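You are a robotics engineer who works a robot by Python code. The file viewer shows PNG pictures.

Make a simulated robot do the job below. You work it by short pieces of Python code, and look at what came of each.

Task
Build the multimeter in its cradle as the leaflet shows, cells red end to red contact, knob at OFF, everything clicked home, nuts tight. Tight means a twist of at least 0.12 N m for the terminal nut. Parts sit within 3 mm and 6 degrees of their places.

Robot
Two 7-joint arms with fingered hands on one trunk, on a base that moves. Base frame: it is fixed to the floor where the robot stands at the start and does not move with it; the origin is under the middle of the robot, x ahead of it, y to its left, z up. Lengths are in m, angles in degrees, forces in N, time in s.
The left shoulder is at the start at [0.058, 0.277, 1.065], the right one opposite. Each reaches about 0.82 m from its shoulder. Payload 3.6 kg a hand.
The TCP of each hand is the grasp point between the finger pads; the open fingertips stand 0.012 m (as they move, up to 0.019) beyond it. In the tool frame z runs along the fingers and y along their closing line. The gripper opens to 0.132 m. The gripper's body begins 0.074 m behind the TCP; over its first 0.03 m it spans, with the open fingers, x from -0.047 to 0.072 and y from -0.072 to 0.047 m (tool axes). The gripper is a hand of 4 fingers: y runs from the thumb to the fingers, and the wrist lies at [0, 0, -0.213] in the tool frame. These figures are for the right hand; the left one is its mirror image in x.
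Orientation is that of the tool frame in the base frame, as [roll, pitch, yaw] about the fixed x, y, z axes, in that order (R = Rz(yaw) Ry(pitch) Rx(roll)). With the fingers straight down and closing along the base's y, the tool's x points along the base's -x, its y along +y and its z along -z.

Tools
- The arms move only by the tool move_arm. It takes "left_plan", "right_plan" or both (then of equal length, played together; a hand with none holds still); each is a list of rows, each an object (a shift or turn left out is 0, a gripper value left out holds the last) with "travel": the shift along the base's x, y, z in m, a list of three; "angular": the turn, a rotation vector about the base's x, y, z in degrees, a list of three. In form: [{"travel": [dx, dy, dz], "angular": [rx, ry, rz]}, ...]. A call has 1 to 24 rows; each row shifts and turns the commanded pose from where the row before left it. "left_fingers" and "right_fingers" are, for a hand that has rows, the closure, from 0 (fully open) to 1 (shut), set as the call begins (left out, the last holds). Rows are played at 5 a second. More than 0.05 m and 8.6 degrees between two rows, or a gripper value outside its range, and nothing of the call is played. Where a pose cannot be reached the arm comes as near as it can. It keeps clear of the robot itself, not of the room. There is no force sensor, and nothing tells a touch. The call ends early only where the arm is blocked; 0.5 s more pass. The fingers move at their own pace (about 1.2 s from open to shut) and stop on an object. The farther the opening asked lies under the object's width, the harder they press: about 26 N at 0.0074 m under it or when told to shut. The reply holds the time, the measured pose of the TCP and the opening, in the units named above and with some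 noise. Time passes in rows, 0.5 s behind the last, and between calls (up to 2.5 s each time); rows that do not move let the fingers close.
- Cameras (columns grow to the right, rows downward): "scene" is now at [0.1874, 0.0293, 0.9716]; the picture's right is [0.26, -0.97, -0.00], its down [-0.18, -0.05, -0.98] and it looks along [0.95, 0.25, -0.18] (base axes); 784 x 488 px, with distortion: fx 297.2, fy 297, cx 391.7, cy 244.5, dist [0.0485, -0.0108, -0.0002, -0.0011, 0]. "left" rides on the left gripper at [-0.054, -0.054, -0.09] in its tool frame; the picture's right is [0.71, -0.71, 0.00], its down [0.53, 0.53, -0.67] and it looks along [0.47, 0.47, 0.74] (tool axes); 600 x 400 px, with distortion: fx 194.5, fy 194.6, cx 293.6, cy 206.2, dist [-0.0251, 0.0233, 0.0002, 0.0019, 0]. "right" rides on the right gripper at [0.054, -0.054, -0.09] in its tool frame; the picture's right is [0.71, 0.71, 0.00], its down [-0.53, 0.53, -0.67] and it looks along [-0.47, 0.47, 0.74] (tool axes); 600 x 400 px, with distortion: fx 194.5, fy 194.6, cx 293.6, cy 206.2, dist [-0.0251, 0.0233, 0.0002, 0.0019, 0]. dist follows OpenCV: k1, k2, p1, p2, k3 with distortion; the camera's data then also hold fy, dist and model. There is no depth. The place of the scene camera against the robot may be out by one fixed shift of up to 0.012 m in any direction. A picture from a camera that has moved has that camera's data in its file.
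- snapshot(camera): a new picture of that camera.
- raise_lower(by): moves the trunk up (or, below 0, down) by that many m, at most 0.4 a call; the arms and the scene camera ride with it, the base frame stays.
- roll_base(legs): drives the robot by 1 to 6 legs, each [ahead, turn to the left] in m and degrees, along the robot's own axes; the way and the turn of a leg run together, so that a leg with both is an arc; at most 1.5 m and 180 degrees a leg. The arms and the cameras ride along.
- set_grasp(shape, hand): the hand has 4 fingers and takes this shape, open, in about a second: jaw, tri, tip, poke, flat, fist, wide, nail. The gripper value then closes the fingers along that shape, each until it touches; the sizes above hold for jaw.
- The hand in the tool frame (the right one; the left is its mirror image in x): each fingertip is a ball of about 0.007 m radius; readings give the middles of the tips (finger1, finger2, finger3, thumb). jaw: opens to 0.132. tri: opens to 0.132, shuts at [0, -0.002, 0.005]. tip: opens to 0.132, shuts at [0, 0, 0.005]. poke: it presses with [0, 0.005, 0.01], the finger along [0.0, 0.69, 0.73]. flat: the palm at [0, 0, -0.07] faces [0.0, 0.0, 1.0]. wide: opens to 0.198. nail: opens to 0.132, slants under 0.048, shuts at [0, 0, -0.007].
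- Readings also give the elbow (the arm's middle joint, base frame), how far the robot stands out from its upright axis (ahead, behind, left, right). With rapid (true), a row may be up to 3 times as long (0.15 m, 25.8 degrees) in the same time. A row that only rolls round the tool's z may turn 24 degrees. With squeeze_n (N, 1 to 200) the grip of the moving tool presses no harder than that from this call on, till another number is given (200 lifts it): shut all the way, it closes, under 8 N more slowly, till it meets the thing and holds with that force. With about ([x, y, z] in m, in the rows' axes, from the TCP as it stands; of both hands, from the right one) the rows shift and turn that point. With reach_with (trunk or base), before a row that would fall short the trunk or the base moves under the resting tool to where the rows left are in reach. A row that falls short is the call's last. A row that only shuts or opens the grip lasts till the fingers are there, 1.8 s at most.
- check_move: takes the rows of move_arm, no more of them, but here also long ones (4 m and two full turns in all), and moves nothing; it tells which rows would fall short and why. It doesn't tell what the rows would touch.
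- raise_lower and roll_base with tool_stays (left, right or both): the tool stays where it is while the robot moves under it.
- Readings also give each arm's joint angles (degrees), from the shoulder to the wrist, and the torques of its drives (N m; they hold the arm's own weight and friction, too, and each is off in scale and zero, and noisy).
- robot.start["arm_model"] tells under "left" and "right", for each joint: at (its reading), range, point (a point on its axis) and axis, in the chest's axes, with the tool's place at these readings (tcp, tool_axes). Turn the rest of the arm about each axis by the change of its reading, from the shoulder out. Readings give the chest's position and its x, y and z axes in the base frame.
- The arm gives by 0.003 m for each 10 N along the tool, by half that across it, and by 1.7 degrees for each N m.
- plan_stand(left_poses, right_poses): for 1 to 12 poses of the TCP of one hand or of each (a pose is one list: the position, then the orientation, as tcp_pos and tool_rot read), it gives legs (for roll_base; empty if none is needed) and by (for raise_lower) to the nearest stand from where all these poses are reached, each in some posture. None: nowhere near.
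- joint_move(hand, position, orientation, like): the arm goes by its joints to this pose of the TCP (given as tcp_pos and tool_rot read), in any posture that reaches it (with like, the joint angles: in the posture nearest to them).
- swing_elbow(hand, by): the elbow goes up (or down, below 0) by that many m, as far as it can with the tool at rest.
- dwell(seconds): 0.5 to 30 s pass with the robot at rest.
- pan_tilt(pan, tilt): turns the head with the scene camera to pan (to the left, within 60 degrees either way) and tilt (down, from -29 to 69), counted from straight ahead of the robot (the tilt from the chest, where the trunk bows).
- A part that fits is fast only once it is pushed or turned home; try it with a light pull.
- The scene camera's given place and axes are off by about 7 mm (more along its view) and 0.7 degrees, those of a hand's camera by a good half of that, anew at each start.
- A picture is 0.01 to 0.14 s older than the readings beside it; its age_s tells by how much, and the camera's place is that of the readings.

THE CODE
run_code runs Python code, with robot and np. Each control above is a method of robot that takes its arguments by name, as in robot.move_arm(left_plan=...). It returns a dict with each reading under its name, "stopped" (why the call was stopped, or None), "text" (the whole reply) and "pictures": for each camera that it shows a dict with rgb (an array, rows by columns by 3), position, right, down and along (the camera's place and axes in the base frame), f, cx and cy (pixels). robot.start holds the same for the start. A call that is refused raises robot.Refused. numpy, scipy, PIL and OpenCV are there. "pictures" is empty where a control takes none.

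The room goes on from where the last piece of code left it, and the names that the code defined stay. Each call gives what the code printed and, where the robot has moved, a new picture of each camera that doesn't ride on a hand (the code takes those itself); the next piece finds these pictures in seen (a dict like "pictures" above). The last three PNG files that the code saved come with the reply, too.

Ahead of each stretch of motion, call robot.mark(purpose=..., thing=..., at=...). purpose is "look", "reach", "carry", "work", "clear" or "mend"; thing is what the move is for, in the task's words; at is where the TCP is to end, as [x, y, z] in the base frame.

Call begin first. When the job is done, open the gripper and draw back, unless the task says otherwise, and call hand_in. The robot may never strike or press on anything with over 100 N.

Request:
begin()

```text
The code runs in /workdir/runs/start0.
t: 0.0
left_tcp_pos: [0.3669, 0.2805, 1.0635]
left_tool_rot: [180.0, 0.0, 179.9]
left_opening: 0.132
left_shape: jaw
left_fingertips: [[-0.0726, -0.0004, 0.0048], [-0.0001, 0.0724, 0.005], [0.0736, 0.0007, 0.0047], [0.0002, -0.0729, 0.0056]]
left_joint angles: [89.5, 74.0, -41.6, 114.3, -63.0, 115.2, -20.8]
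left_joint torques: [10.26, 2.53, 4.08, -0.64, -0.11, 0.11, -0.01]
left_elbow: [0.2521, 0.5089, 1.1445]
right_tcp_pos: [0.2893, -0.0238, 1.1374]
right_tool_rot: [180.0, -0.2, 180.0]
right_opening: 0.1319
right_shape: jaw
right_fingertips: [[0.0721, 0.0002, 0.0054], [0.0007, 0.0718, 0.0051], [-0.0718, 0.0, 0.0047], [-0.0003, -0.0727, 0.0052]]
right_joint angles: [116.2, 30.1, -44.7, 97.8, 121.2, -115.2, 16.4]
right_joint torques: [10.08, 5.1, 5.62, -1.09, -0.06, 0.19, 0.26]
right_elbow: [0.3364, -0.2735, 1.2145]
trunk travel left (down, up): [-0.325, 0.351]
robot x, y, heading: [-0.0015, 0.0025, 0.2]
stands out: [0.448, 0.25, 0.581, 0.351]
chest position: [0.0173, -0.0004, 1.0483]
chest axes: [[0.9969, 0.0, -0.0788], [0.0, 1.0, 0.0], [0.0788, 0.0, 0.9969]]
head pan, tilt: [15.0, 10.6]
at 0 s; pictures: scene
```

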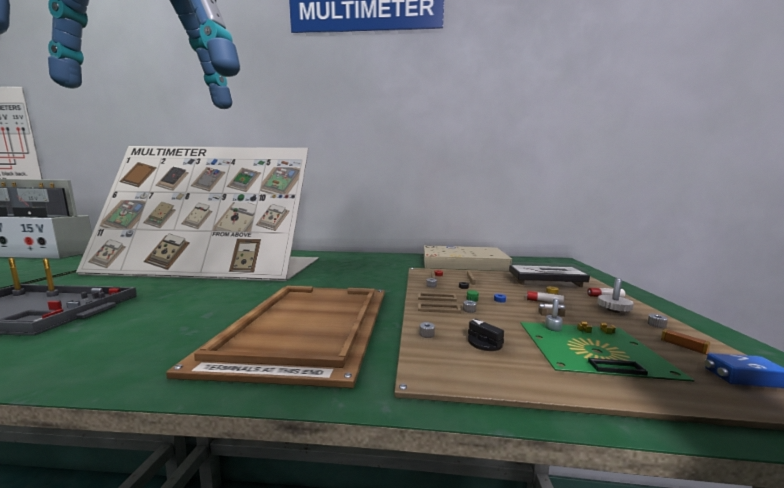

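```python
import numpy as np, cv2, json
from PIL import Image
print(robot.start.keys())
for k,v in robot.start.items():
    if k not in('pictures','text'): print(k, v)
for c in ['scene','left','right']:
    r=robot.snapshot(camera=c)
    p=r['pictures'][c]
    print(c,{k:v for k,v in p.items() if k!='rgb'}, p['rgb'].shape)
    Image.fromarray(p['rgb']).save(f'{c}0.png')
print([m for m in dir(robot) if not m.startswith('_')])
```

```text
dict_keys(['stopped', 'text', 't', 'left_tcp_pos', 'left_tool_rot', 'left_opening', 'left_shape', 'left_fingertips', 'left_joint angles', 'left_joint torques', 'left_elbow', 'right_tcp_pos', 'right_tool_rot', 'right_opening', 'right_shape', 'right_fingertips', 'right_joint angles', 'right_joint torques', 'right_elbow', 'trunk travel left (down, up)', 'robot x, y, heading', 'stands out', 'chest position', 'chest axes', 'head pan, tilt', 'pictures', 'arm_model'])
stopped None
t 0.0
left_tcp_pos [0.3669, 0.2805, 1.0635]
left_tool_rot [180.0, 0.0, 179.9]
left_opening 0.132
left_shape jaw
left_fingertips [[-0.0726, -0.0004, 0.0048], [-0.0001, 0.0724, 0.005], [0.0736, 0.0007, 0.0047], [0.0002, -0.0729, 0.0056]]
left_joint angles [89.5, 74.0, -41.6, 114.3, -63.0, 115.2, -20.8]
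left_joint torques [10.26, 2.53, 4.08, -0.64, -0.11, 0.11, -0.01]
left_elbow [0.2521, 0.5089, 1.1445]
right_tcp_pos [0.2893, -0.0238, 1.1374]
right_tool_rot [180.0, -0.2, 180.0]
right_opening 0.1319
right_shape jaw
right_fingertips [[0.0721, 0.0002, 0.0054], [0.0007, 0.0718, 0.0051], [-0.0718, 0.0, 0.0047], [-0.0003, -0.0727, 0.0052]]
right_joint angles [116.2, 30.1, -44.7, 97.8, 121.2, -115.2, 16.4]
right_joint torques [10.08, 5.1, 5.62, -1.09, -0.06, 0.19, 0.26]
right_elbow [0.3364, -0.2735, 1.2145]
trunk travel left (down, up) [-0.325, 0.351]
robot x, y, heading [-0.0015, 0.0025, 0.2]
stands out [0.448, 0.25, 0.581, 0.351]
chest position [0.0173, -0.0004, 1.0483]
chest axes [[0.9969, 0.0, -0.0788], [0.0, 1.0, 0.0], [0.0788, 0.0, 0.9969]]
head pan, tilt [15.0, 10.6]
arm_model {'left': {'at': [89.51, 74.01, -41.56, 114.26, -62.99, 115.22, -20.8], 'range': [[-66.0, 170.0], [-23.0, 147.0], [-147.0, 147.0], [2.0, 144.0], [-164.0, 164.0], [-115.0, 115.0], [-172.0, 172.0]], 'point': [[0.019, 0.2145, 0.0015], [0.039, 0.2767, 0.0205], [0.0902, 0.3516, 0.0433], [0.2261, 0.5101, 0.114], [0.2738, 0.4466, 0.1692], [0.3299, 0.281, 0.2574], [0.3343, 0.281, 0.2026]], 'axis': [[0.0003, -0.9553, -0.2956], [0.0077, -0.2956, 0.9553], [-0.547, -0.801, -0.2434], [0.6212, -0.1935, -0.7594], [-0.2868, 0.8457, -0.4501], [0.9319, 0.3552, 0.0737], [-0.0789, 0.0001, 0.9969]], 'slides': [False, False, False, False, False, False, False], 'tcp': [0.3467, 0.281, 0.0452], 'tool_axes': [[-0.9969, -0.0002, -0.0789], [-0.0002, 1.0, -0.0001], [0.0789, -0.0001, -0.9969]]}, 'right': {'at': [116.17, 30.13, -44.68, 97.77, 121.24, -115.21, 16.43], 'range': [[-66.0, 170.0], [-23.0, 147.0], [-147.0, 147.0], [2.0, 144.0], [-164.0, 164.0], [-115.0, 115.0], [-172.0, 172.0]], 'point': [[0.019, -0.2146, 0.0014], [0.037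, -0.2741, 0.0291], [0.1188, -0.2822, 0.0738], [0.3047, -0.2761, 0.1919], [0.3026, -0.1952, 0.2449], [0.246, -0.0253, 0.3241], [0.2503, -0.0253, 0.2693]], 'axis': [[-0.0003, -0.9554, 0.2955], [0.4418, -0.2652, -0.857], [0.8743, -0.087, 0.4776], [-0.4537, -0.4964, 0.7401], [-0.2893, 0.8676, 0.4045], [0.956, 0.2836, 0.0755], [0.0787, 0.0001, -0.9969]], 'slides': [False, False, False, False, False, False, False], 'tcp': [0.2627, -0.0253, 0.1119], 'tool_axes': [[-0.9969, -0.0008, -0.0787], [-0.0008, 1.0, 0.0], [0.0787, 0.0001, -0.9969]]}}
scene {'position': array([0.1874, 0.0293, 0.9716]), 'right': array([ 2.591e-01, -9.658e-01, -2.000e-04]), 'down': array([-0.1778, -0.0475, -0.9829]), 'along': array([ 0.9493,  0.2547, -0.1841]), 'f': 297.2, 'cx': 391.7, 'cy': 244.5, 'fy': 297.0, 'dist': array([ 0.0485, -0.0108, -0.0002, -0.0011,  0.    ]), 'model': 'radial', 'age_s': 0.131} (488, 784, 3)
left {'position': array([0.4211, 0.2264, 1.1535]), 'right': array([-0.7073, -0.7069, -0.0011]), 'down': array([-0.526 ,  0.5253,  0.6688]), 'along': array([-0.4722,  0.4736, -0.7434]), 'f': 194.5, 'cx': 293.6, 'cy': 206.2, 'fy': 194.6, 'dist': array([-0.0251,  0.0233,  0.0002,  0.0019,  0.    ]), 'model': 'radial', 'age_s': 0.12} (400, 600, 3)
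right {'position': array([ 0.236 , -0.0787,  1.2272]), 'right': array([-0.7081,  0.7061, -0.    ]), 'down': array([0.5257, 0.5272, 0.6676]), 'along': array([ 0.4714,  0.4727, -0.7446]), 'f': 194.5, 'cx': 293.6, 'cy': 206.2, 'fy': 194.6, 'dist': array([-0.0251,  0.0233,  0.0002,  0.0019,  0.    ]), 'model': 'radial', 'age_s': 0.105} (400, 600, 3)
['Refused', 'start']
at 0 s; pictures: scene0.png, left0.png, right0.png
```

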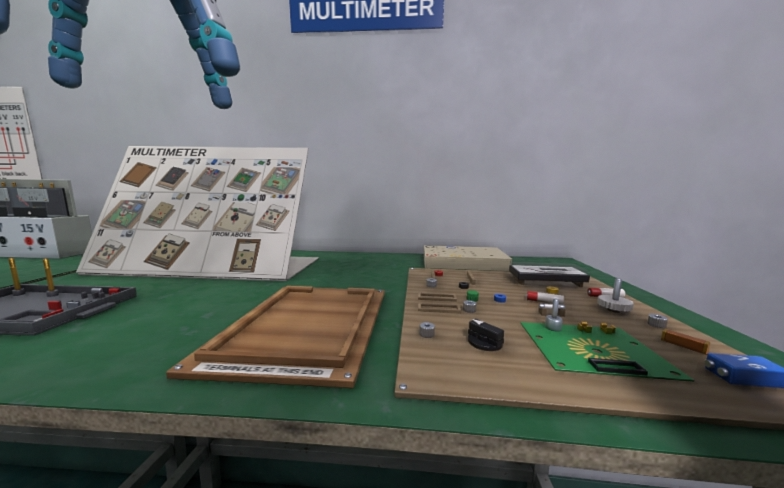

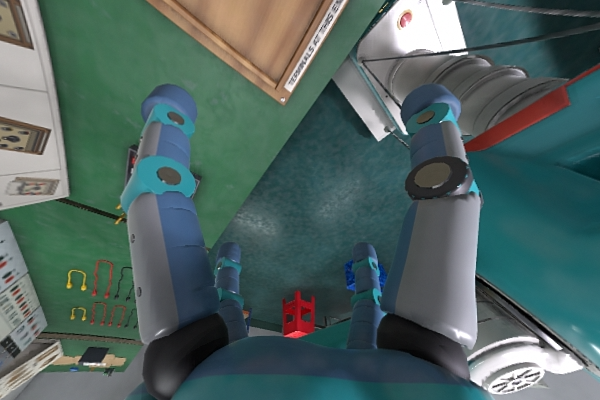

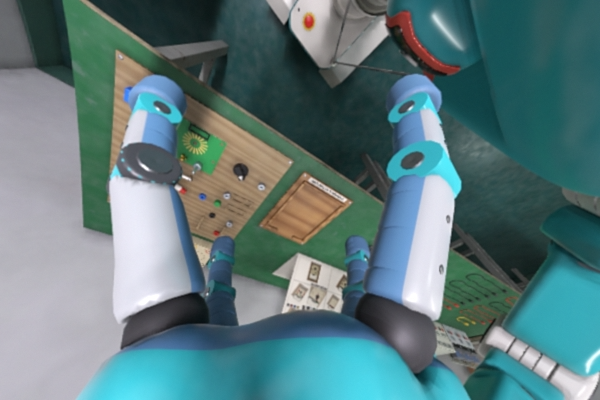

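```python
def crop(img,box,s,name):
    im=Image.fromarray(img).crop(box)
    im=im.resize((int(im.width*s),int(im.height*s)),Image.LANCZOS); im.save(name)
def avg(c,n=8):
    ims=[];
    for i in range(n):
        p=robot.snapshot(camera=c)['pictures'][c]; ims.append(p['rgb'].astype(float))
    p=dict(p); p['rgb']=np.mean(ims,0).round().astype(np.uint8)
    return p
p=avg('scene',4); S0=p
crop(p['rgb'],(70,140,320,285),6,'a.png')
crop(p['rgb'],(390,235,784,430),4,'b.png')
crop(p['rgb'],(0,170,400,400),4,'c.png')
```

```text
at 0 s; pictures: a.png, b.png, c.png
```

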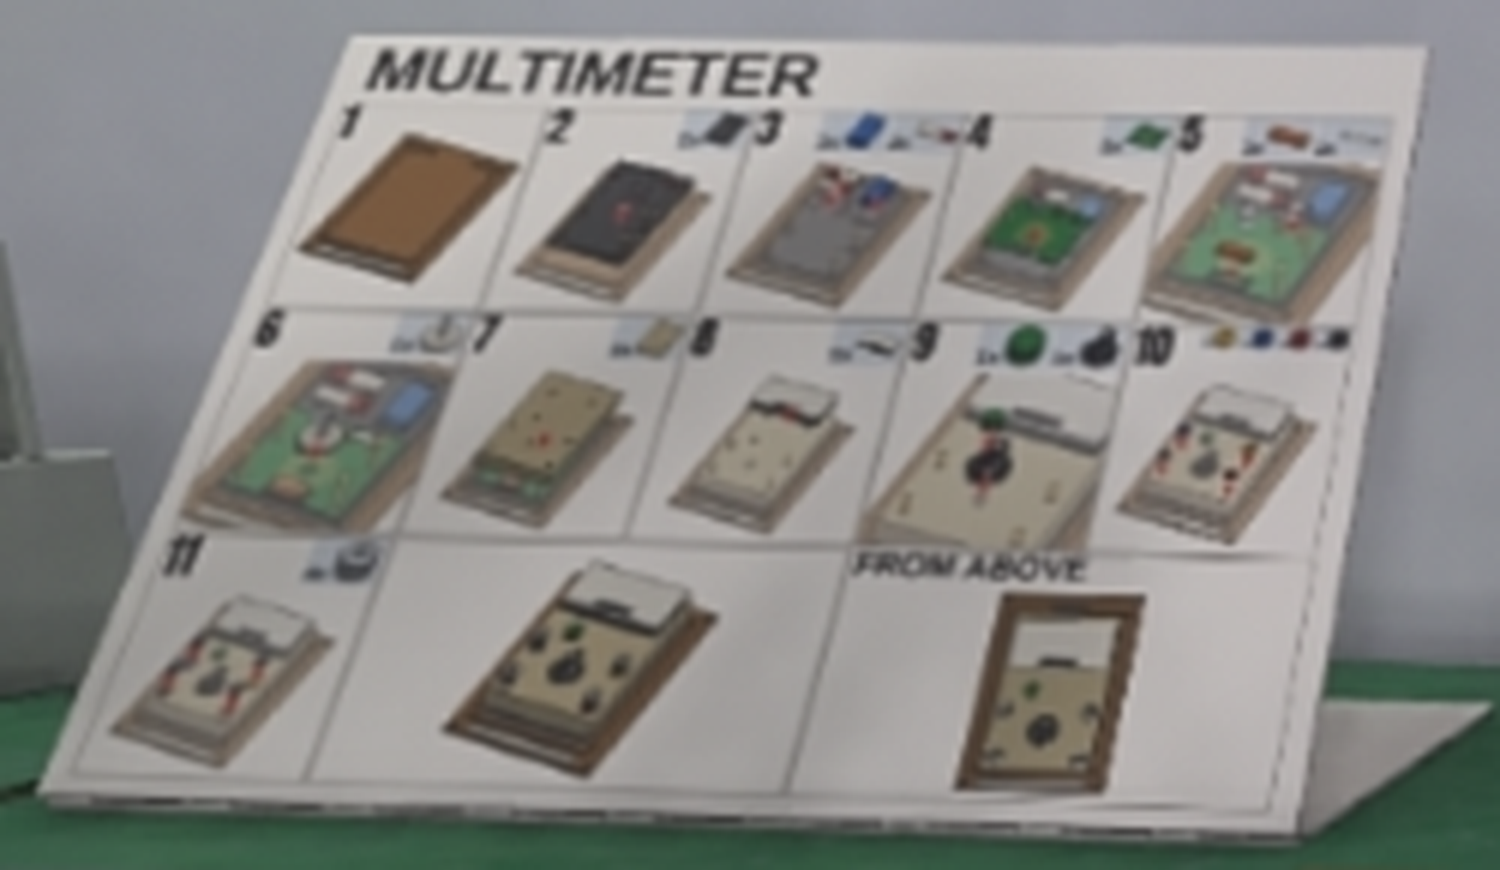

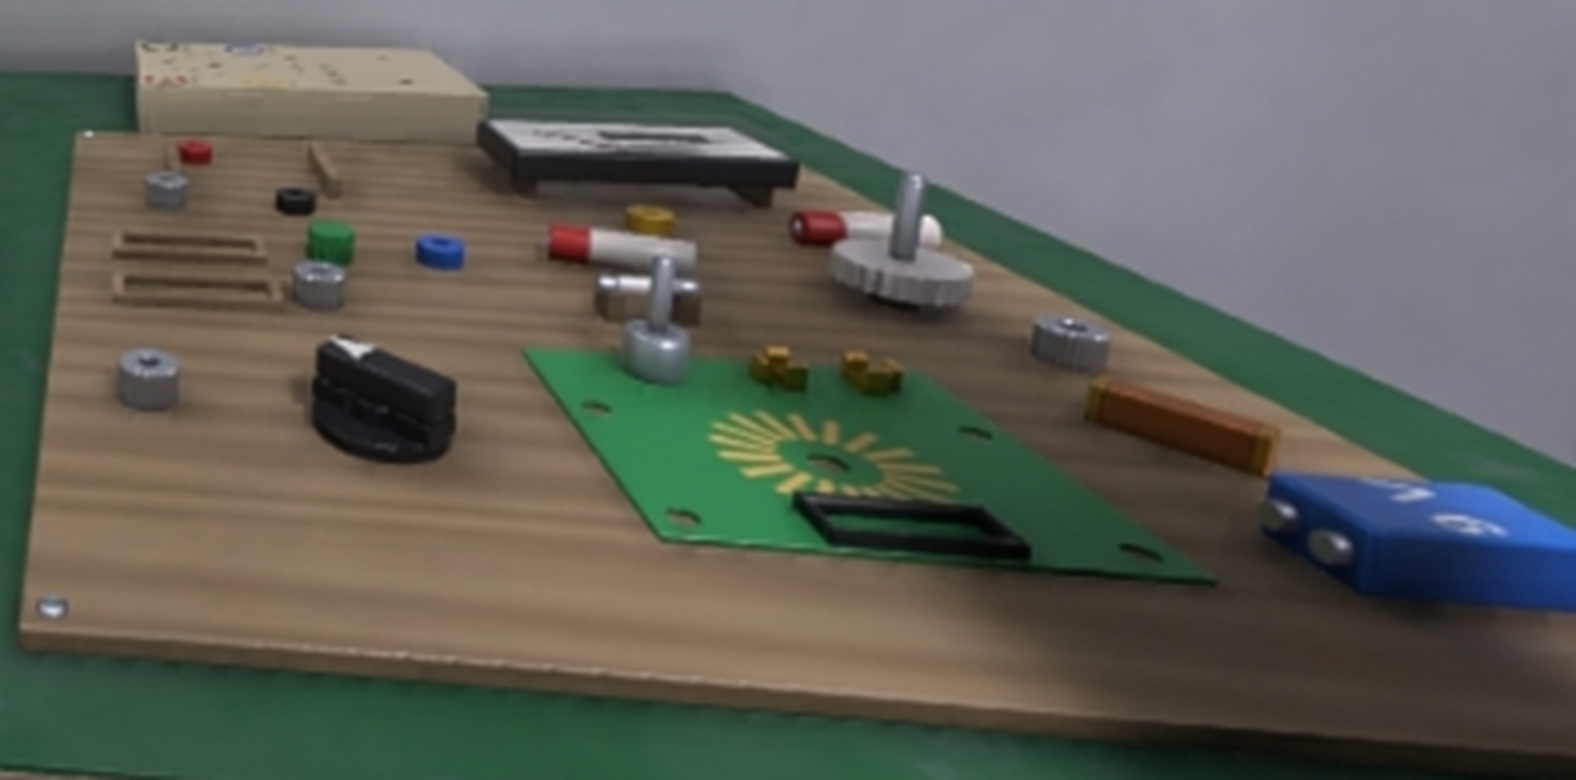

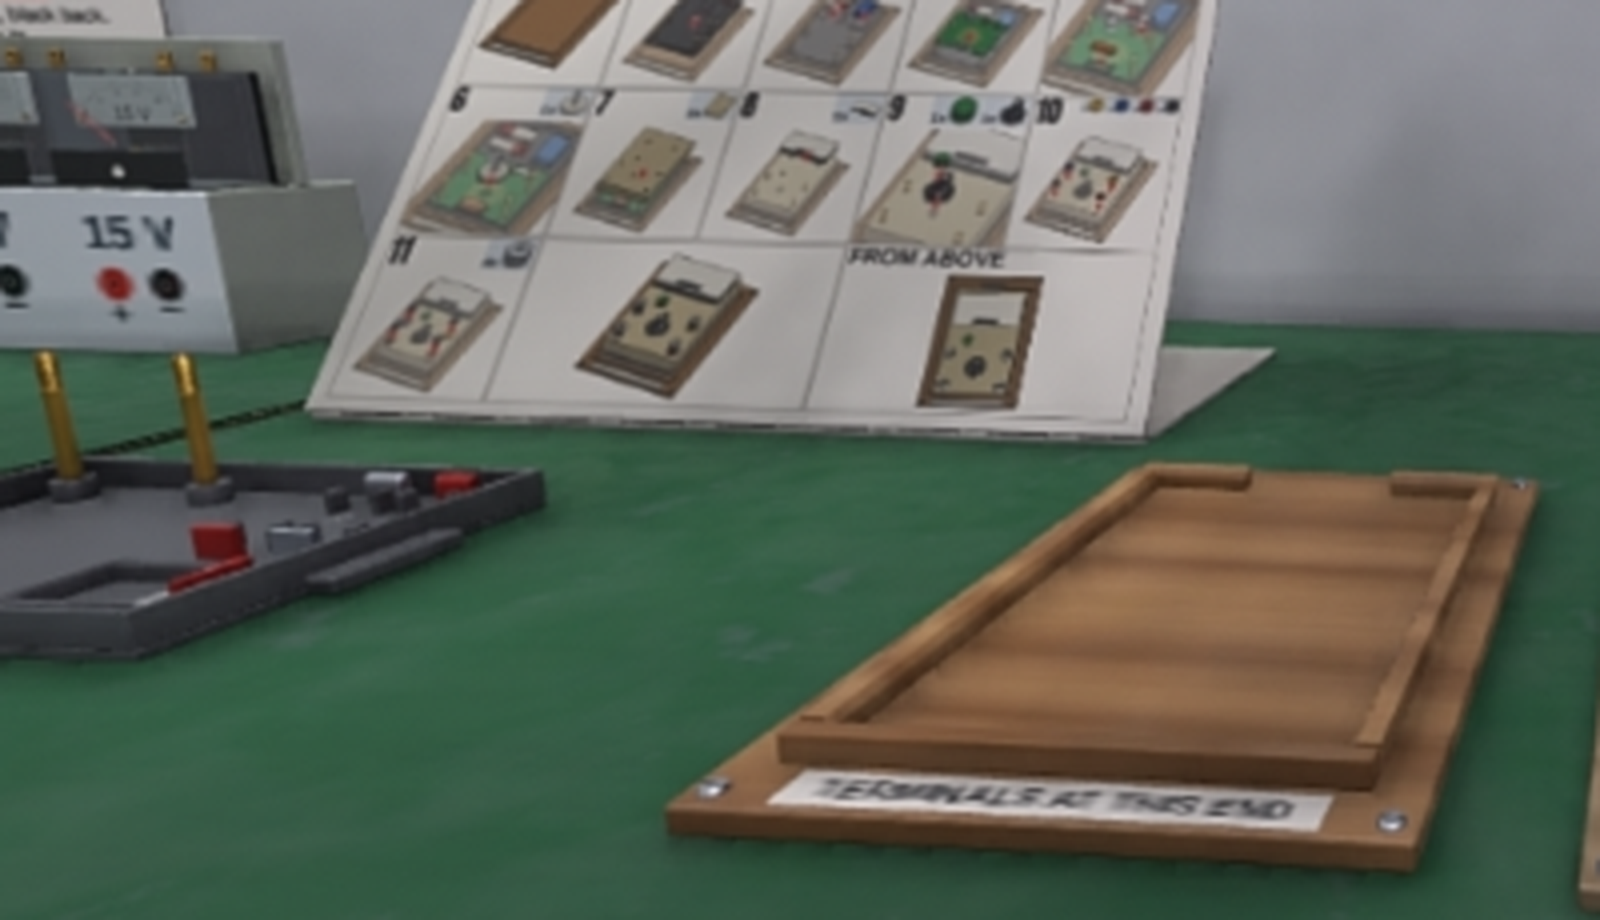

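```python
from scipy.spatial.transform import Rotation as Rot
def Kd(p):
    return np.array([[p['f'],0,p['cx']],[0,p.get('fy',p['f']),p['cy']],[0,0,1.]]), np.array(p['dist'],float)
def Rc(p):
    R=np.array([p['right'],p['down'],p['along']],float).T
    u,s,vt=np.linalg.svd(R); return u@vt
def ray(p,uv):
    K,d=Kd(p)
    x=cv2.undistortPointsIter(np.array(uv,float).reshape(-1,1,2),K,d,None,None,(cv2.TERM_CRITERIA_COUNT|cv2.TERM_CRITERIA_EPS,50,1e-9)).reshape(-1,2)
    v=np.c_[x,np.ones(len(x))]@Rc(p).T
    v/=np.linalg.norm(v,axis=1)[:,None]
    return v[0] if np.ndim(uv)==1 else v
def proj(p,X):
    X=np.array(X,float); one=X.ndim==1
    Y=(X.reshape(-1,3)-p['position'])@Rc(p)
    K,d=Kd(p)
    z=np.maximum(Y[:,2],1e-4)
    x=Y[:,0]/z;y=Y[:,1]/z
    r2=x*x+y*y
    k=1+d[0]*r2+d[1]*r2*r2+d[4]*r2**3
    xd=x*k+2*d[2]*x*y+d[3]*(r2+2*x*x); yd=y*k+d[2]*(r2+2*y*y)+2*d[3]*x*y
    uv=np.c_[K[0,0]*xd+K[0,2],K[1,1]*yd+K[1,2]]
    uv[(Y[:,2]<1e-3)|(r2>4.5)]=-1e4
    return uv[0] if one else uv
def onz(p,uv,z):
    v=ray(p,uv); 
    t=(z-p['position'][2])/v[...,2]
    return p['position']+v*np.asarray(t)[...,None]
def tri(obs):
    A=np.zeros((3,3));b=np.zeros(3)
    for p,uv in obs:
        v=ray(p,uv);M=np.eye(3)-np.outer(v,v);A+=M;b+=M@p['position']
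    X=np.linalg.solve(A,b)
    return X,[np.round(proj(p,X)-uv,1).tolist() for p,uv in obs]
from PIL import ImageDraw
def gcrop(p,box,s,name,step=10,pts=None,gain=1.0):
    img=p['rgb'] if isinstance(p,dict) else p
    if gain!=1: img=np.clip(255*(img/255.)**(1/gain),0,255).astype(np.uint8)
    im=Image.fromarray(img).crop(box)
    im=im.resize((int(im.width*s),int(im.height*s)),Image.BICUBIC)
    d=ImageDraw.Draw(im)
    f=lambda u,v:((u+.5-box[0])*s,(v+.5-box[1])*s)
    for u in range(-(-box[0]//step)*step,box[2],step):
        x,_=f(u,0); d.line([x,0,x,8],fill=(255,255,0)); d.text((x+2,8),str(u),fill=(255,255,0))
    for v in range(-(-box[1]//step)*step,box[3],step):
        _,y=f(0,v); d.line([0,y,8,y],fill=(255,255,0)); d.text((10,y-5),str(v),fill=(255,255,0))
    if pts is not None:
        for q in pts:
            x,y=f(*q); d.line([x-5,y,x+5,y],fill=(255,0,255)); d.line([x,y-5,x,y+5],fill=(255,0,255))
    im.save(name); return im
R0=avg('right',4); L0=avg('left',4)
gcrop(R0,(100,40,380,300),5,'a.png',20)
gcrop(L0,(0,0,400,260),3.5,'b.png',20)
```

```text
at 0 s; pictures: a.png, b.png
```

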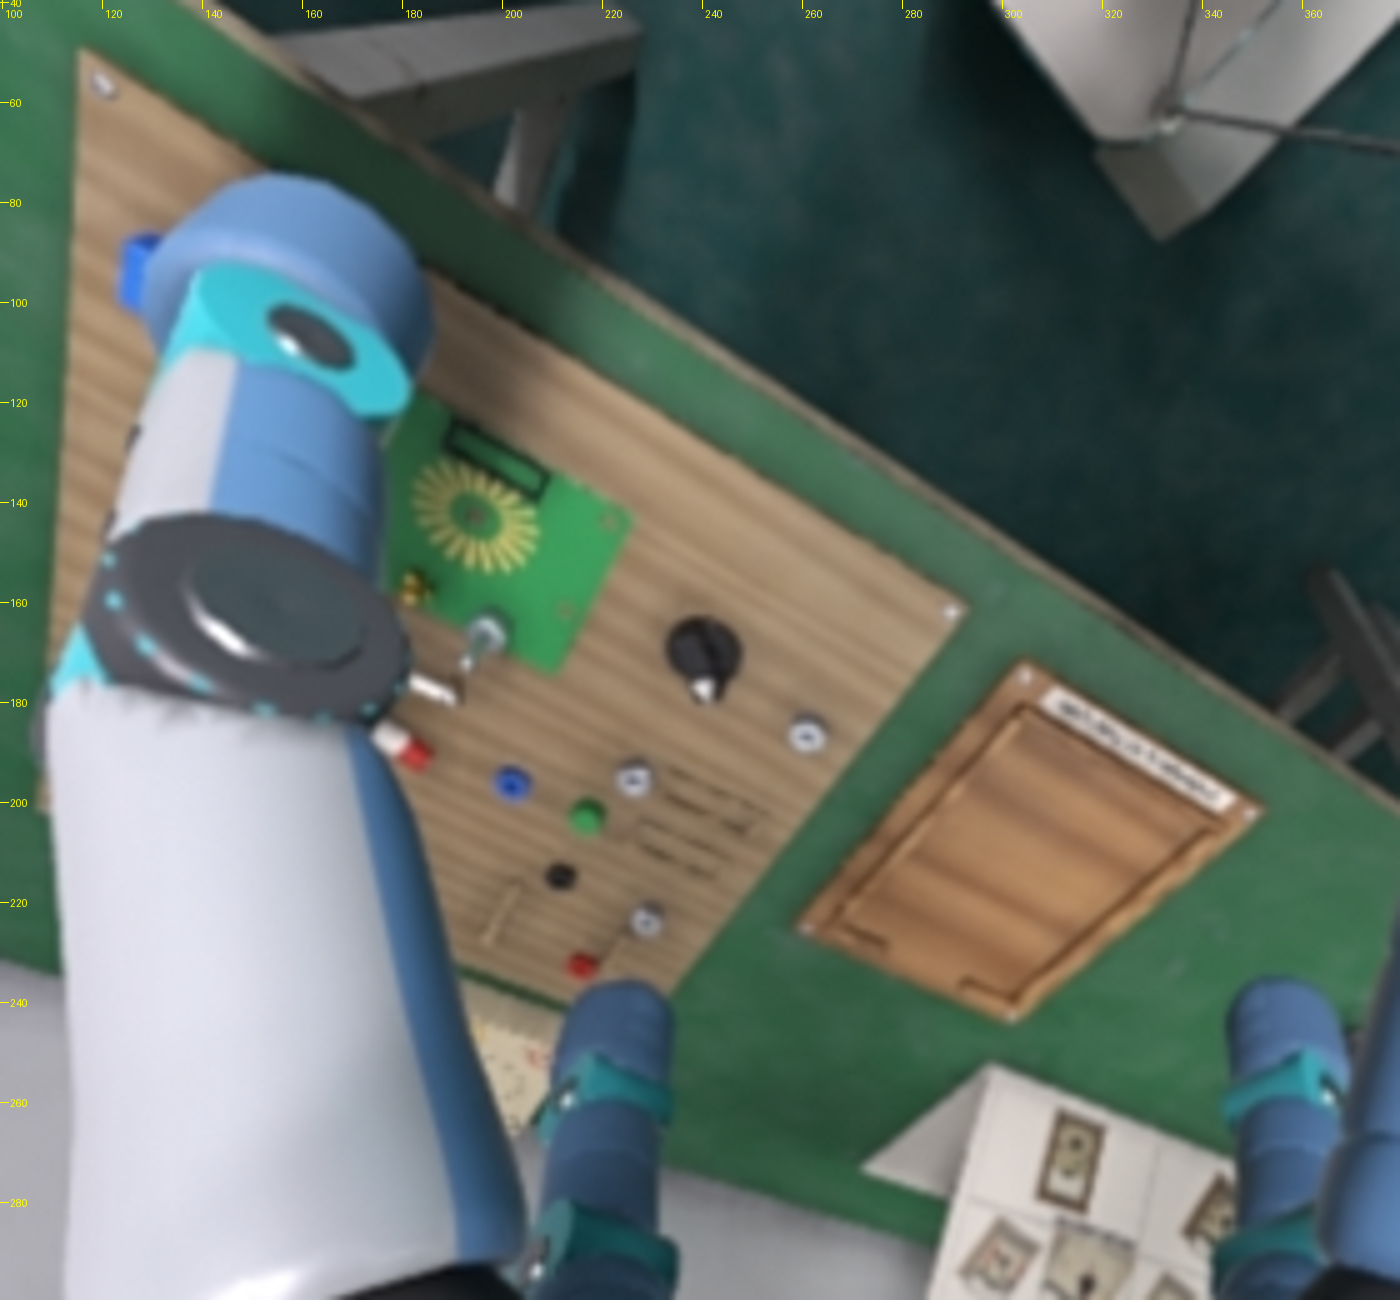

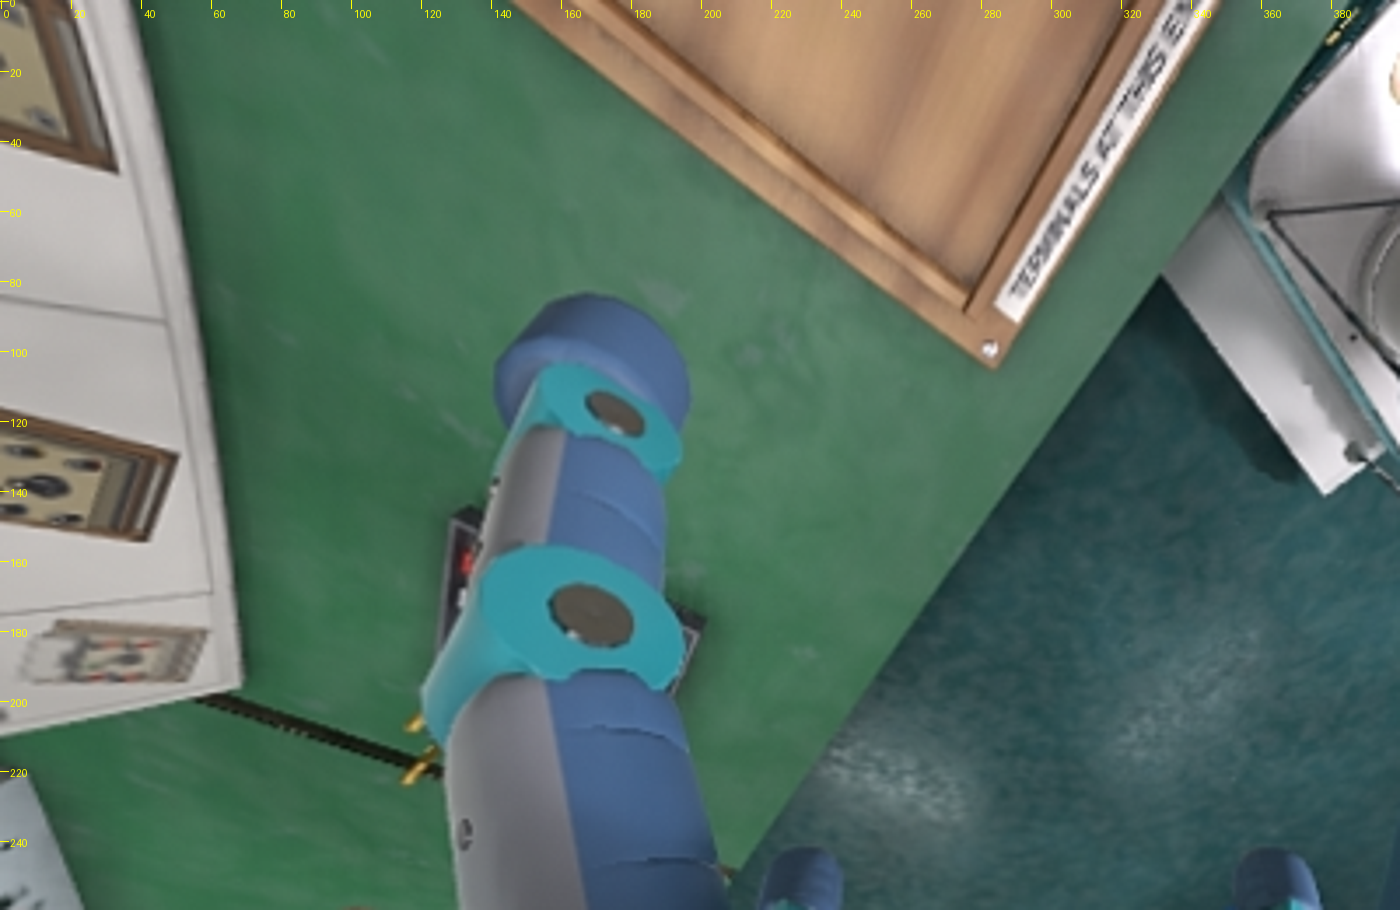

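```python
print('cradle near-left',tri([(S0,(177.6,366.5)),(R0,(349.3,201.7)),(L0,(282.4,99.2))]))
print('cradle near-right',tri([(S0,(347.6,375)),(R0,(304.6,174.4))]))
print('cradle far-right',tri([(S0,(379.6,290.6)),(R0,(260.4,224.8))]))
print('board near-left',tri([(S0,(402.6,386.3)),(R0,(289.7,161.5))]))
print('nut',tri([(S0,(426.8,325)),(R0,(260.7,186.6))]))
print('red',tri([(S0,(438.6,271.5)),(R0,(215.7,232.4))]))
```

```text
cradle near-left (array([0.38047594, 0.29119183, 0.80707233]), [[-7.7, 3.4], [-0.1, 1.2], [0.8, -3.9]])
cradle near-right (array([0.40338677, 0.12725372, 0.81338346]), [[-0.7, -0.3], [-0.2, -0.2]])
cradle far-right (array([0.63254884, 0.16942015, 0.80728763]), [[-0.1, -0.0], [-0.0, -0.0]])
board near-left (array([0.40559979, 0.07825008, 0.80969587]), [[0.2, 0.1], [0.0, 0.1]])
nut (array([0.50829774, 0.07318679, 0.816685  ]), [[0.2, 0.1], [0.1, 0.1]])
red (array([0.76471653, 0.08724609, 0.80948704]), [[0.1, 0.1], [0.1, 0.1]])
at 0 s; pictures: none, as the robot has not moved
```

```python
for z,name,uv in [(0.83,'cover nl',(425,257)),(0.83,'cover nr',(511,257.5)),(0.80,'cover nl bot',(425,268)),(0.80,'case corner',(34,334)),(0.80,'case corner2',(136,297)),(0.80,'edge',(100,412)),(0.80,'edge',(700,452)),(0.80,'leaflet',(76,274)),(0.80,'leaflet',(287,279)),(0.82,'9V',(745,365)),(0.82,'meter',(550,273))]:
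    print(name,onz(S0,uv,z).round(3))
D=[180,0,180]
print(robot.plan_stand(left_poses=[[0.5,0.5,0.83]+D,[0.51,0.21,0.83]+D,[0.58,0.21,0.9]+D]))
print(robot.plan_stand(right_poses=[[0.87,0.02,0.83]+D]))
print(robot.plan_stand(left_poses=[[0.87,0.02,0.83]+D]))
print(robot.plan_stand(right_poses=[[0.45,-0.25,0.83]+D,[0.51,0.21,0.83]+D,[0.58,0.21,0.9]+D,[0.7,-0.15,0.83]+D]))
```

```text
cover nl [0.797 0.12  0.83 ]
cover nr [ 0.839 -0.053  0.83 ]
cover nl bot [0.819 0.123 0.8  ]
case corner [0.409 0.525 0.8  ]
case corner2 [0.53  0.541 0.8  ]
edge [0.334 0.302 0.8  ]
edge [ 0.409 -0.121  0.8  ]
leaflet [0.6   0.792 0.8  ]
leaflet [0.671 0.368 0.8  ]
9V [ 0.502 -0.202  0.82 ]
meter [ 0.771 -0.112  0.82 ]
{'stopped': None, 'text': 'legs: [[0.075, 0.0]]\nby: 0.0', 'legs': [[0.075, 0.0]], 'by': 0.0, 'pictures': {}}
{'stopped': None, 'text': 'legs: [[0.0, 14.0], [0.3092, 0.0], [0.0, 1.0]]\nby: 0.0', 'legs': [[0.0, 14.0], [0.3092, 0.0], [0.0, 1.0]], 'by': 0.0, 'pictures': {}}
{'stopped': None, 'text': 'legs: [[0.0, -18.4], [0.2372, 0.0], [0.0, -11.6]]\nby: 0.0', 'legs': [[0.0, -18.4], [0.2372, 0.0], [0.0, -11.6]], 'by': 0.0, 'pictures': {}}
{'stopped': None, 'text': 'legs: [[0.0, 45.0], [0.2121, 0.0], [0.0, -30.0]]\nby: 0.0', 'legs': [[0.0, 45.0], [0.2121, 0.0], [0.0, -30.0]], 'by': 0.0, 'pictures': {}}
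at 0 s; pictures: scene
```

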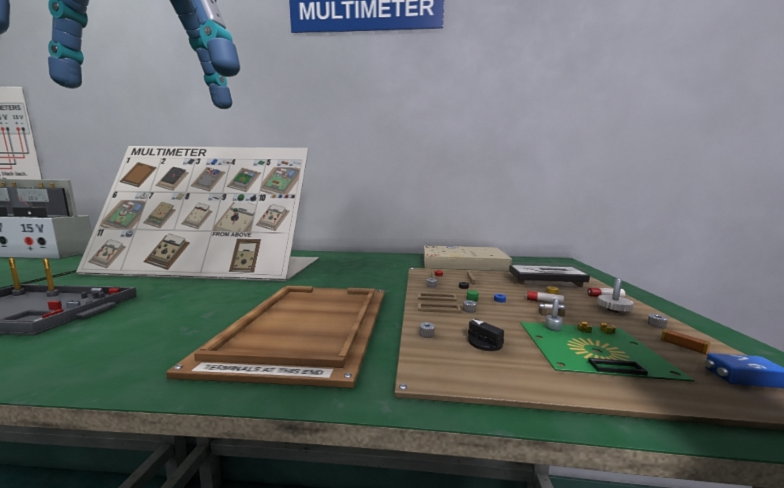

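```python
robot.mark(purpose='look',thing='cradle and parts',at=[0.367,0.28,1.26])
r=robot.raise_lower(by=0.2); print(r['text'])
r=robot.pan_tilt(pan=10,tilt=42); 
S1=avg('scene',4); print({k:v for k,v in S1.items() if k!='rgb'})
gcrop(S1,(0,0,784,488),2,'a.png',50)
```

```text
t: 3.0
left_tcp_pos: [0.3671, 0.2809, 1.2637]
left_tool_rot: [180.0, -0.1, 179.9]
left_opening: 0.132
left_shape: jaw
left_fingertips: [[-0.0726, -0.0004, 0.0048], [-0.0001, 0.0724, 0.005], [0.0736, 0.0007, 0.0047], [0.0002, -0.0729, 0.0056]]
left_joint angles: [86.1, 71.5, -43.6, 111.2, -65.3, 115.0, -23.3]
left_joint torques: [11.45, 2.46, 4.39, -1.03, -0.08, 0.24, -0.02]
left_elbow: [0.2408, 0.5042, 1.3437]
right_tcp_pos: [0.2895, -0.0265, 1.3357]
right_tool_rot: [180.0, -0.2, 180.0]
right_opening: 0.1319
right_shape: jaw
right_fingertips: [[0.0721, 0.0002, 0.0054], [0.0007, 0.0718, 0.0051], [-0.0718, 0.0, 0.0047], [-0.0003, -0.0727, 0.0052]]
right_joint angles: [111.9, 29.6, -45.9, 95.7, 119.8, -115.0, 12.9]
right_joint torques: [10.87, 5.65, 5.98, -1.4, 0.0, 0.1, 0.27]
right_elbow: [0.3215, -0.2792, 1.4153]
trunk travel left (down, up): [-0.525, 0.151]
robot x, y, heading: [-0.0015, 0.0025, 0.2]
stands out: [0.449, 0.25, 0.577, 0.352]
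chest position: [0.0015, 0.0007, 1.2484]
chest axes: [[1.0, 0.0, -0.0076], [0.0, 1.0, -0.0001], [0.0076, 0.0001, 1.0]]
head pan, tilt: [15.0, 10.6]
{'position': array([0.1733, 0.0171, 1.1171]), 'right': array([ 1.732e-01, -9.849e-01, -1.000e-04]), 'down': array([-0.66  , -0.116 , -0.7423]), 'along': array([ 0.731 ,  0.1286, -0.6701]), 'f': 297.2, 'cx': 391.7, 'cy': 244.5, 'fy': 297.0, 'dist': array([ 0.0485, -0.0108, -0.0002, -0.0011,  0.    ]), 'model': 'radial', 'age_s': 0.107}
at 4 s; pictures: scene, a.png
```

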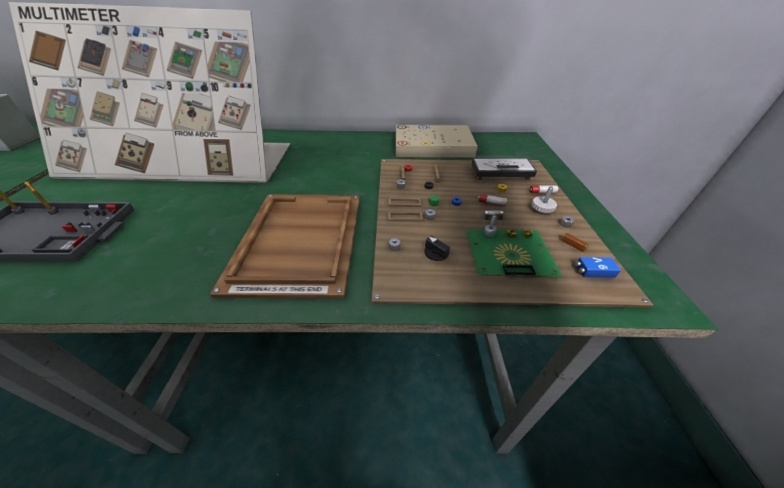

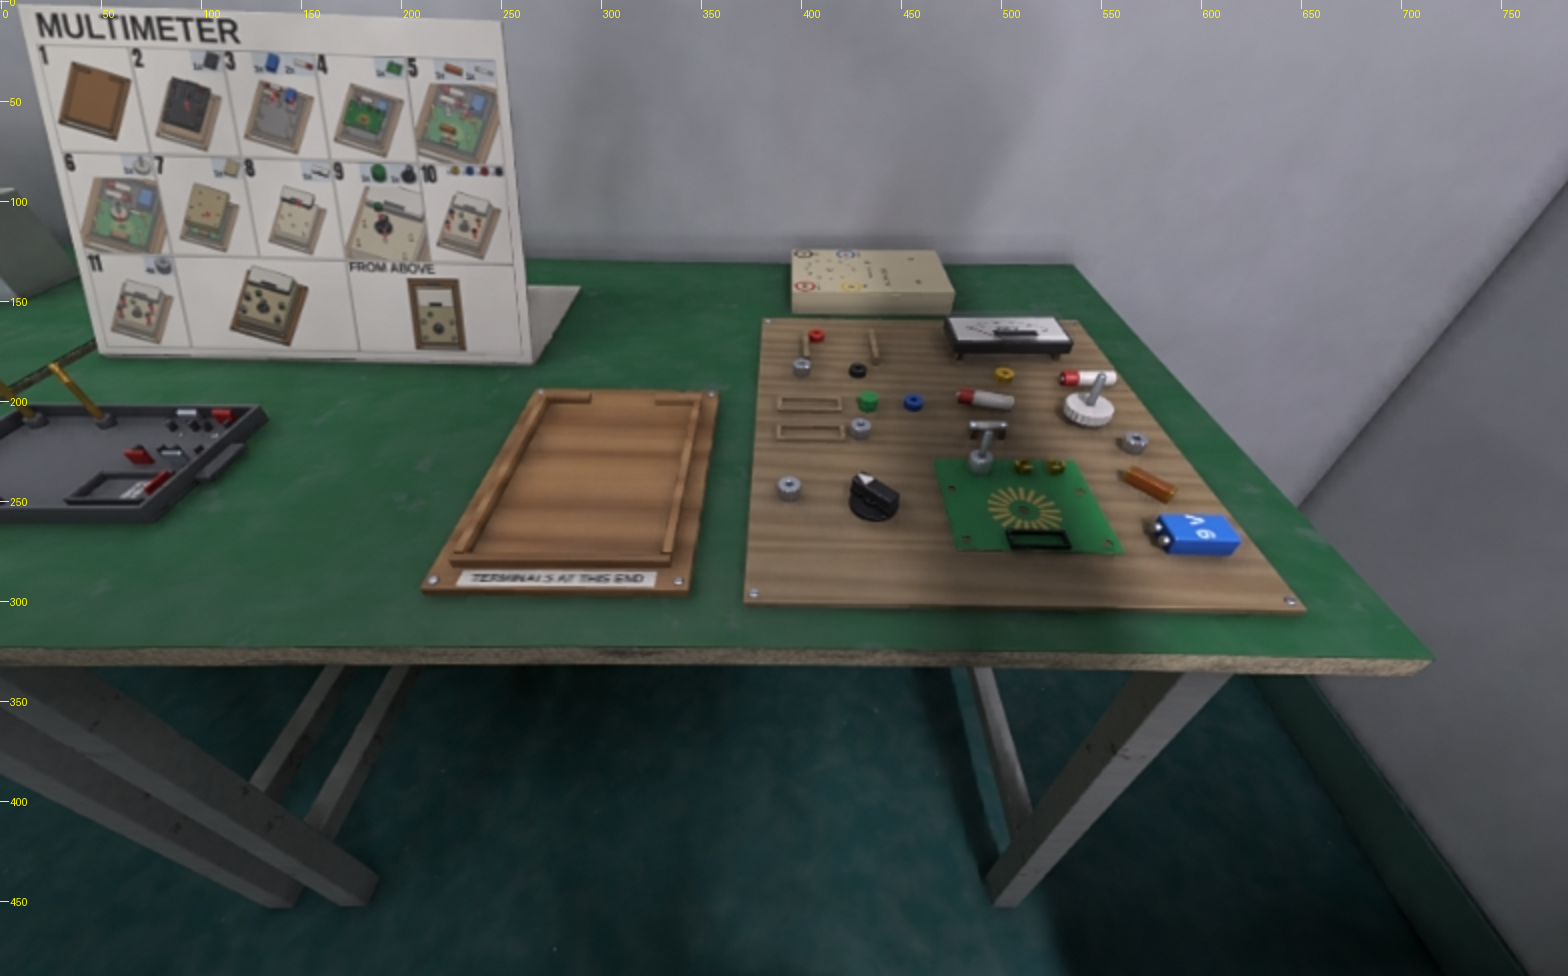

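```python
def ortho(p,x0,x1,y0,y1,z,res,name=None,grid=0.05,pts=None,ang=0,gain=1.0):
    # up in picture = +u, left = +v ; (u,v) = base rotated by ang
    us=np.arange(x1,x0,-res); vs=np.arange(y1,y0,-res)
    U,V=np.meshgrid(us,vs,indexing='ij')
    c,s=np.cos(np.radians(ang)),np.sin(np.radians(ang))
    X=np.c_[(c*U-s*V).ravel(),(s*U+c*V).ravel(),np.full(U.size,z)]
    uv=proj(p,X).astype(np.float32).reshape(U.shape+(2,))
    img=cv2.remap(p['rgb'],uv[...,0],uv[...,1],cv2.INTER_CUBIC)
    if gain!=1: img=np.clip(255*(img/255.)**(1/gain),0,255).astype(np.uint8)
    if name is None: return img
    im=Image.fromarray(img); d=ImageDraw.Draw(im)
    for u in np.arange(np.ceil(x0/grid)*grid,x1,grid):
        yy=(x1-u)/res; d.line([0,yy,12,yy],fill=(255,255,0)); d.text((14,yy-5),f'{u:.3f}',fill=(255,255,0))
        for v in np.arange(np.ceil(y0/grid)*grid,y1,grid):
            xx=(y1-v)/res; d.line([xx-2,yy,xx+2,yy],fill=(0,255,255)); d.line([xx,yy-2,xx,yy+2],fill=(0,255,255))
    for v in np.arange(np.ceil(y0/grid)*grid,y1,grid):
        xx=(y1-v)/res; d.line([xx,0,xx,12],fill=(255,255,0)); d.text((xx-14,14),f'{v:.3f}',fill=(255,255,0))
    if pts is not None:
        for q in pts:
            u=c*q[0]+s*q[1]; v=-s*q[0]+c*q[1]
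            xx=(y1-v)/res;yy=(x1-u)/res; d.line([xx-7,yy,xx+7,yy],fill=(255,0,255)); d.line([xx,yy-7,xx,yy+7],fill=(255,0,255))
    im.save(name); return im
crop(S1['rgb'],(5,0,275,190),6,'a.png')
ortho(S1,0.35,1.0,-0.45,0.7,0.806,0.0007,'b.png',ang=10)
for uv in [(178,452),(140,452),(503,452),(492,440),(188,437)]: print(uv,onz(S1,uv,0).round(3))
```

```text
(178, 452) [0.332 0.716 0.   ]
(140, 452) [0.315 0.83  0.   ]
(503, 452) [ 0.5   -0.278  0.   ]
(492, 440) [ 0.526 -0.248  0.   ]
(188, 437) [0.373 0.714 0.   ]
at 4 s; pictures: a.png, b.png
```

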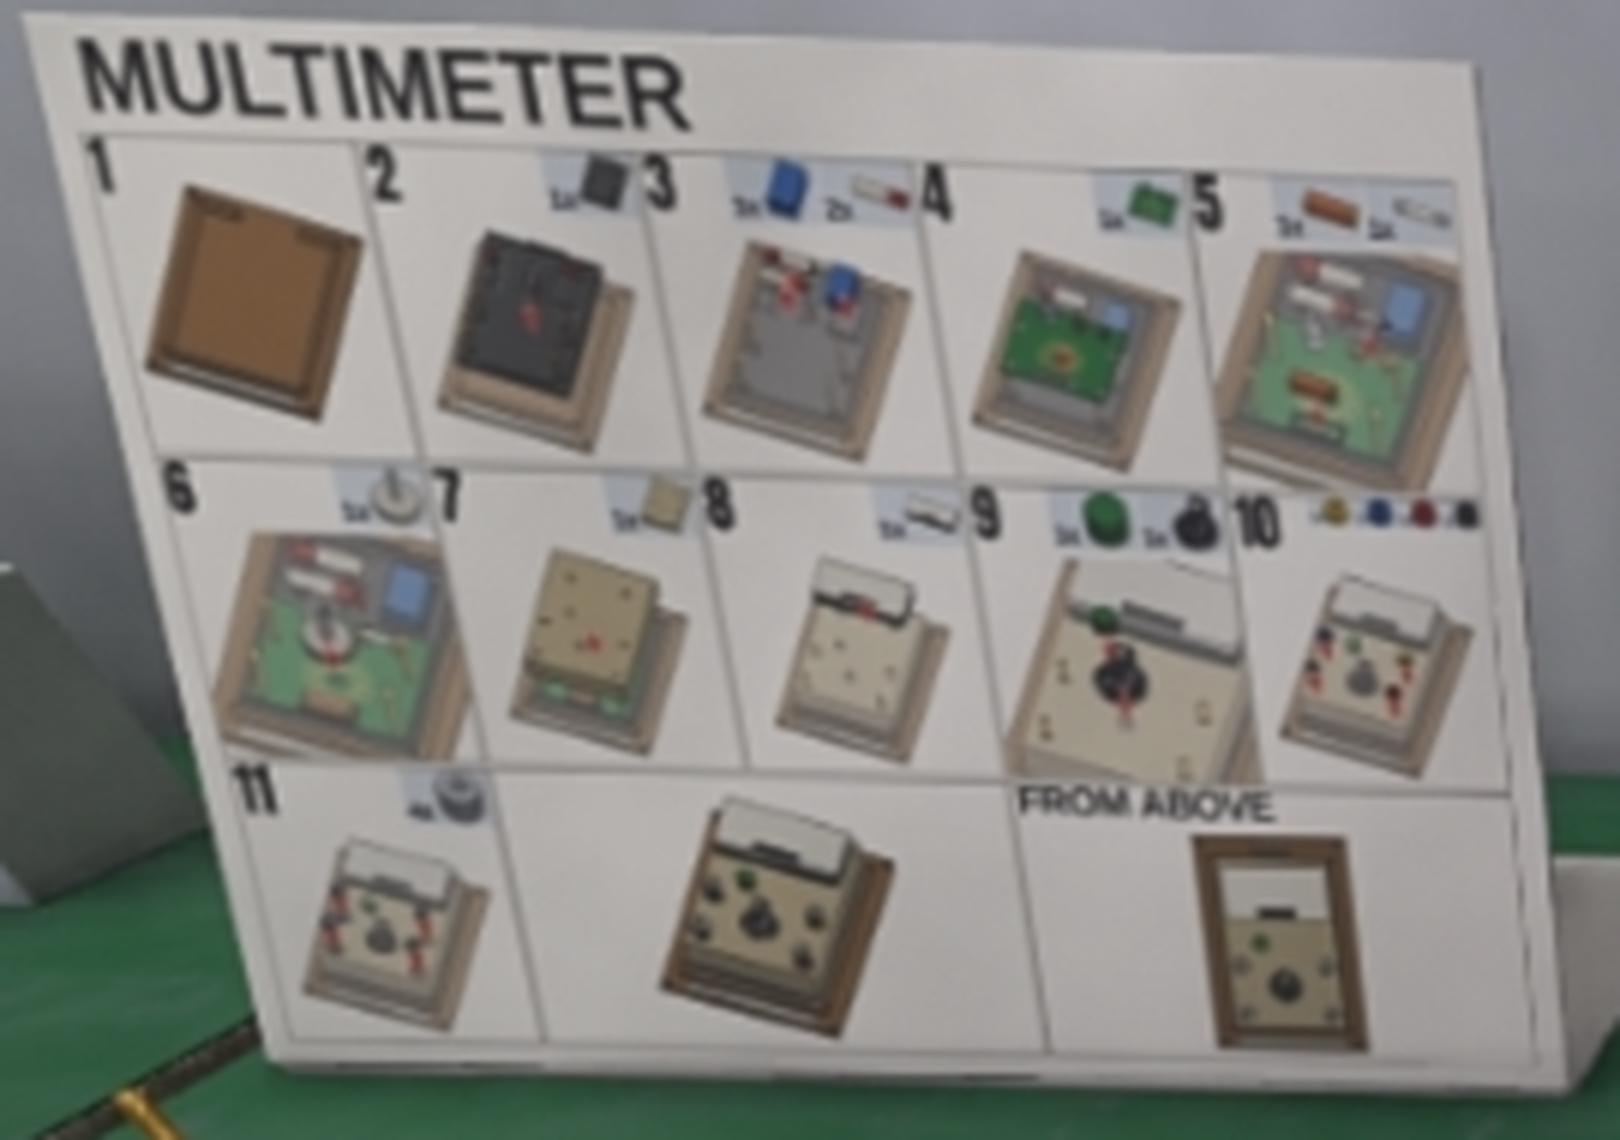

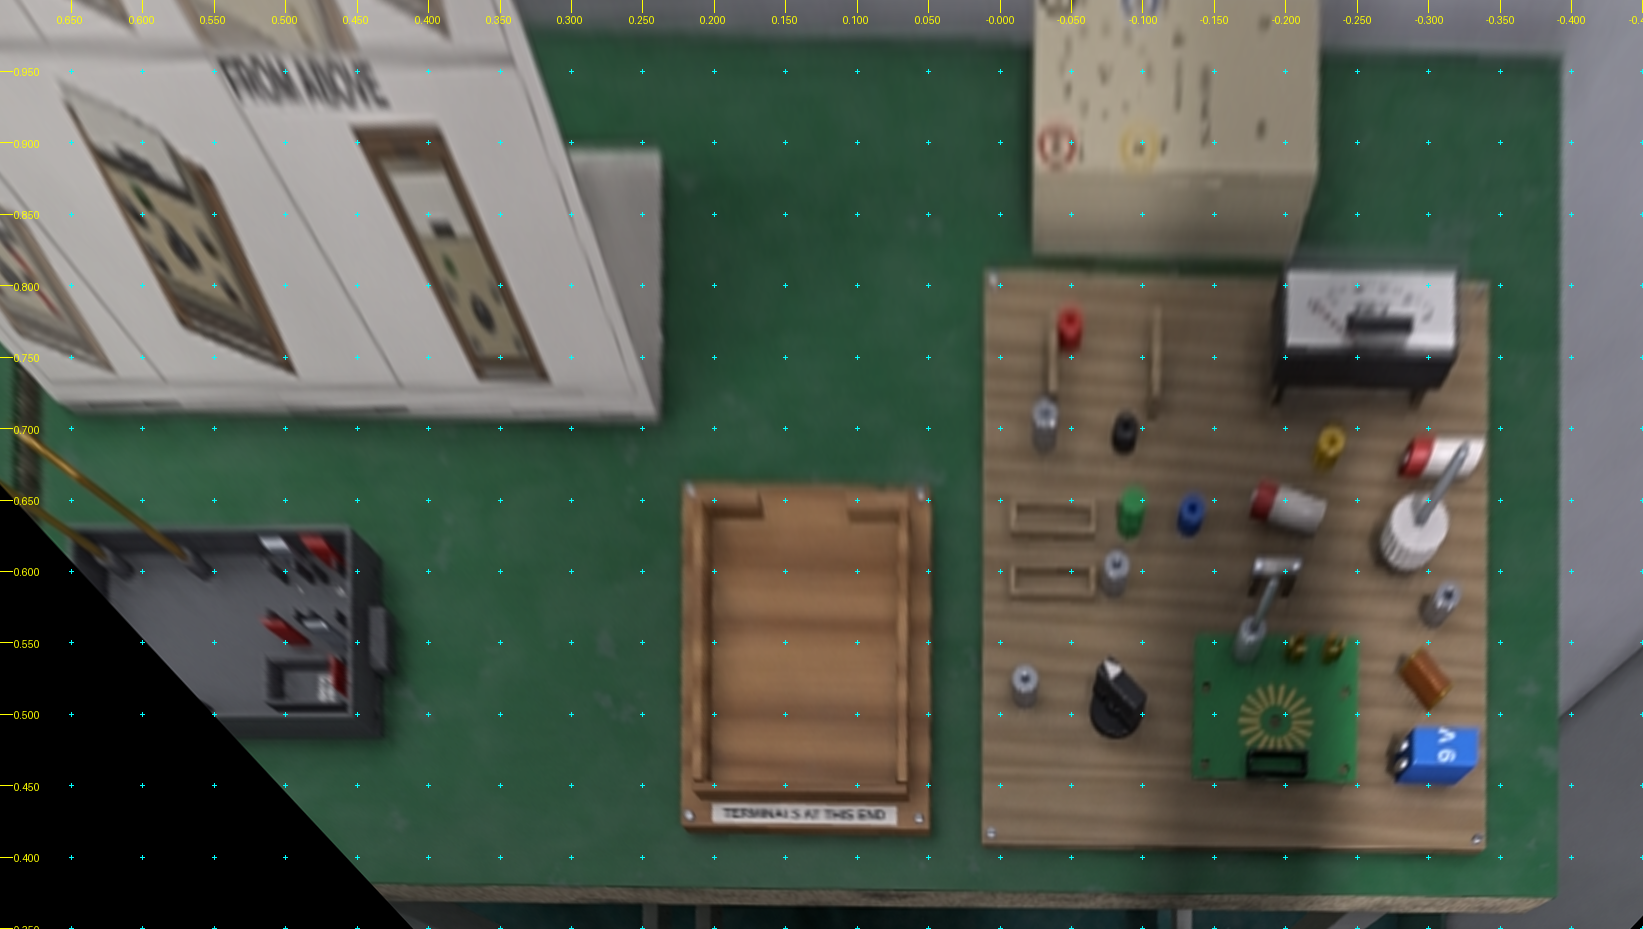

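```python
robot.mark(purpose='look',thing='back case and leaflet',at=[0.367,0.28,1.26])
r=robot.pan_tilt(pan=42,tilt=42); 
S2=avg('scene',4); print({k:v for k,v in S2.items() if k!='rgb'})
gcrop(S2,(180,120,420,300),6,'a.png',20,gain=1.4)
R1=avg('right',4); L1=avg('left',4)
gcrop(R1,(0,0,600,400),2.5,'b.png',50)
gcrop(L1,(0,0,600,400),2.5,'c.png',50)
```

```text
{'position': array([0.1494, 0.0661, 1.1172]), 'right': array([ 6.695e-01, -7.429e-01, -5.000e-04]), 'down': array([-0.498 , -0.4483, -0.7423]), 'along': array([ 0.5512,  0.4972, -0.67  ]), 'f': 297.2, 'cx': 391.7, 'cy': 244.5, 'fy': 297.0, 'dist': array([ 0.0485, -0.0108, -0.0002, -0.0011,  0.    ]), 'model': 'radial', 'age_s': 0.113}
at 6 s; pictures: scene, a.png, b.png, c.png
```

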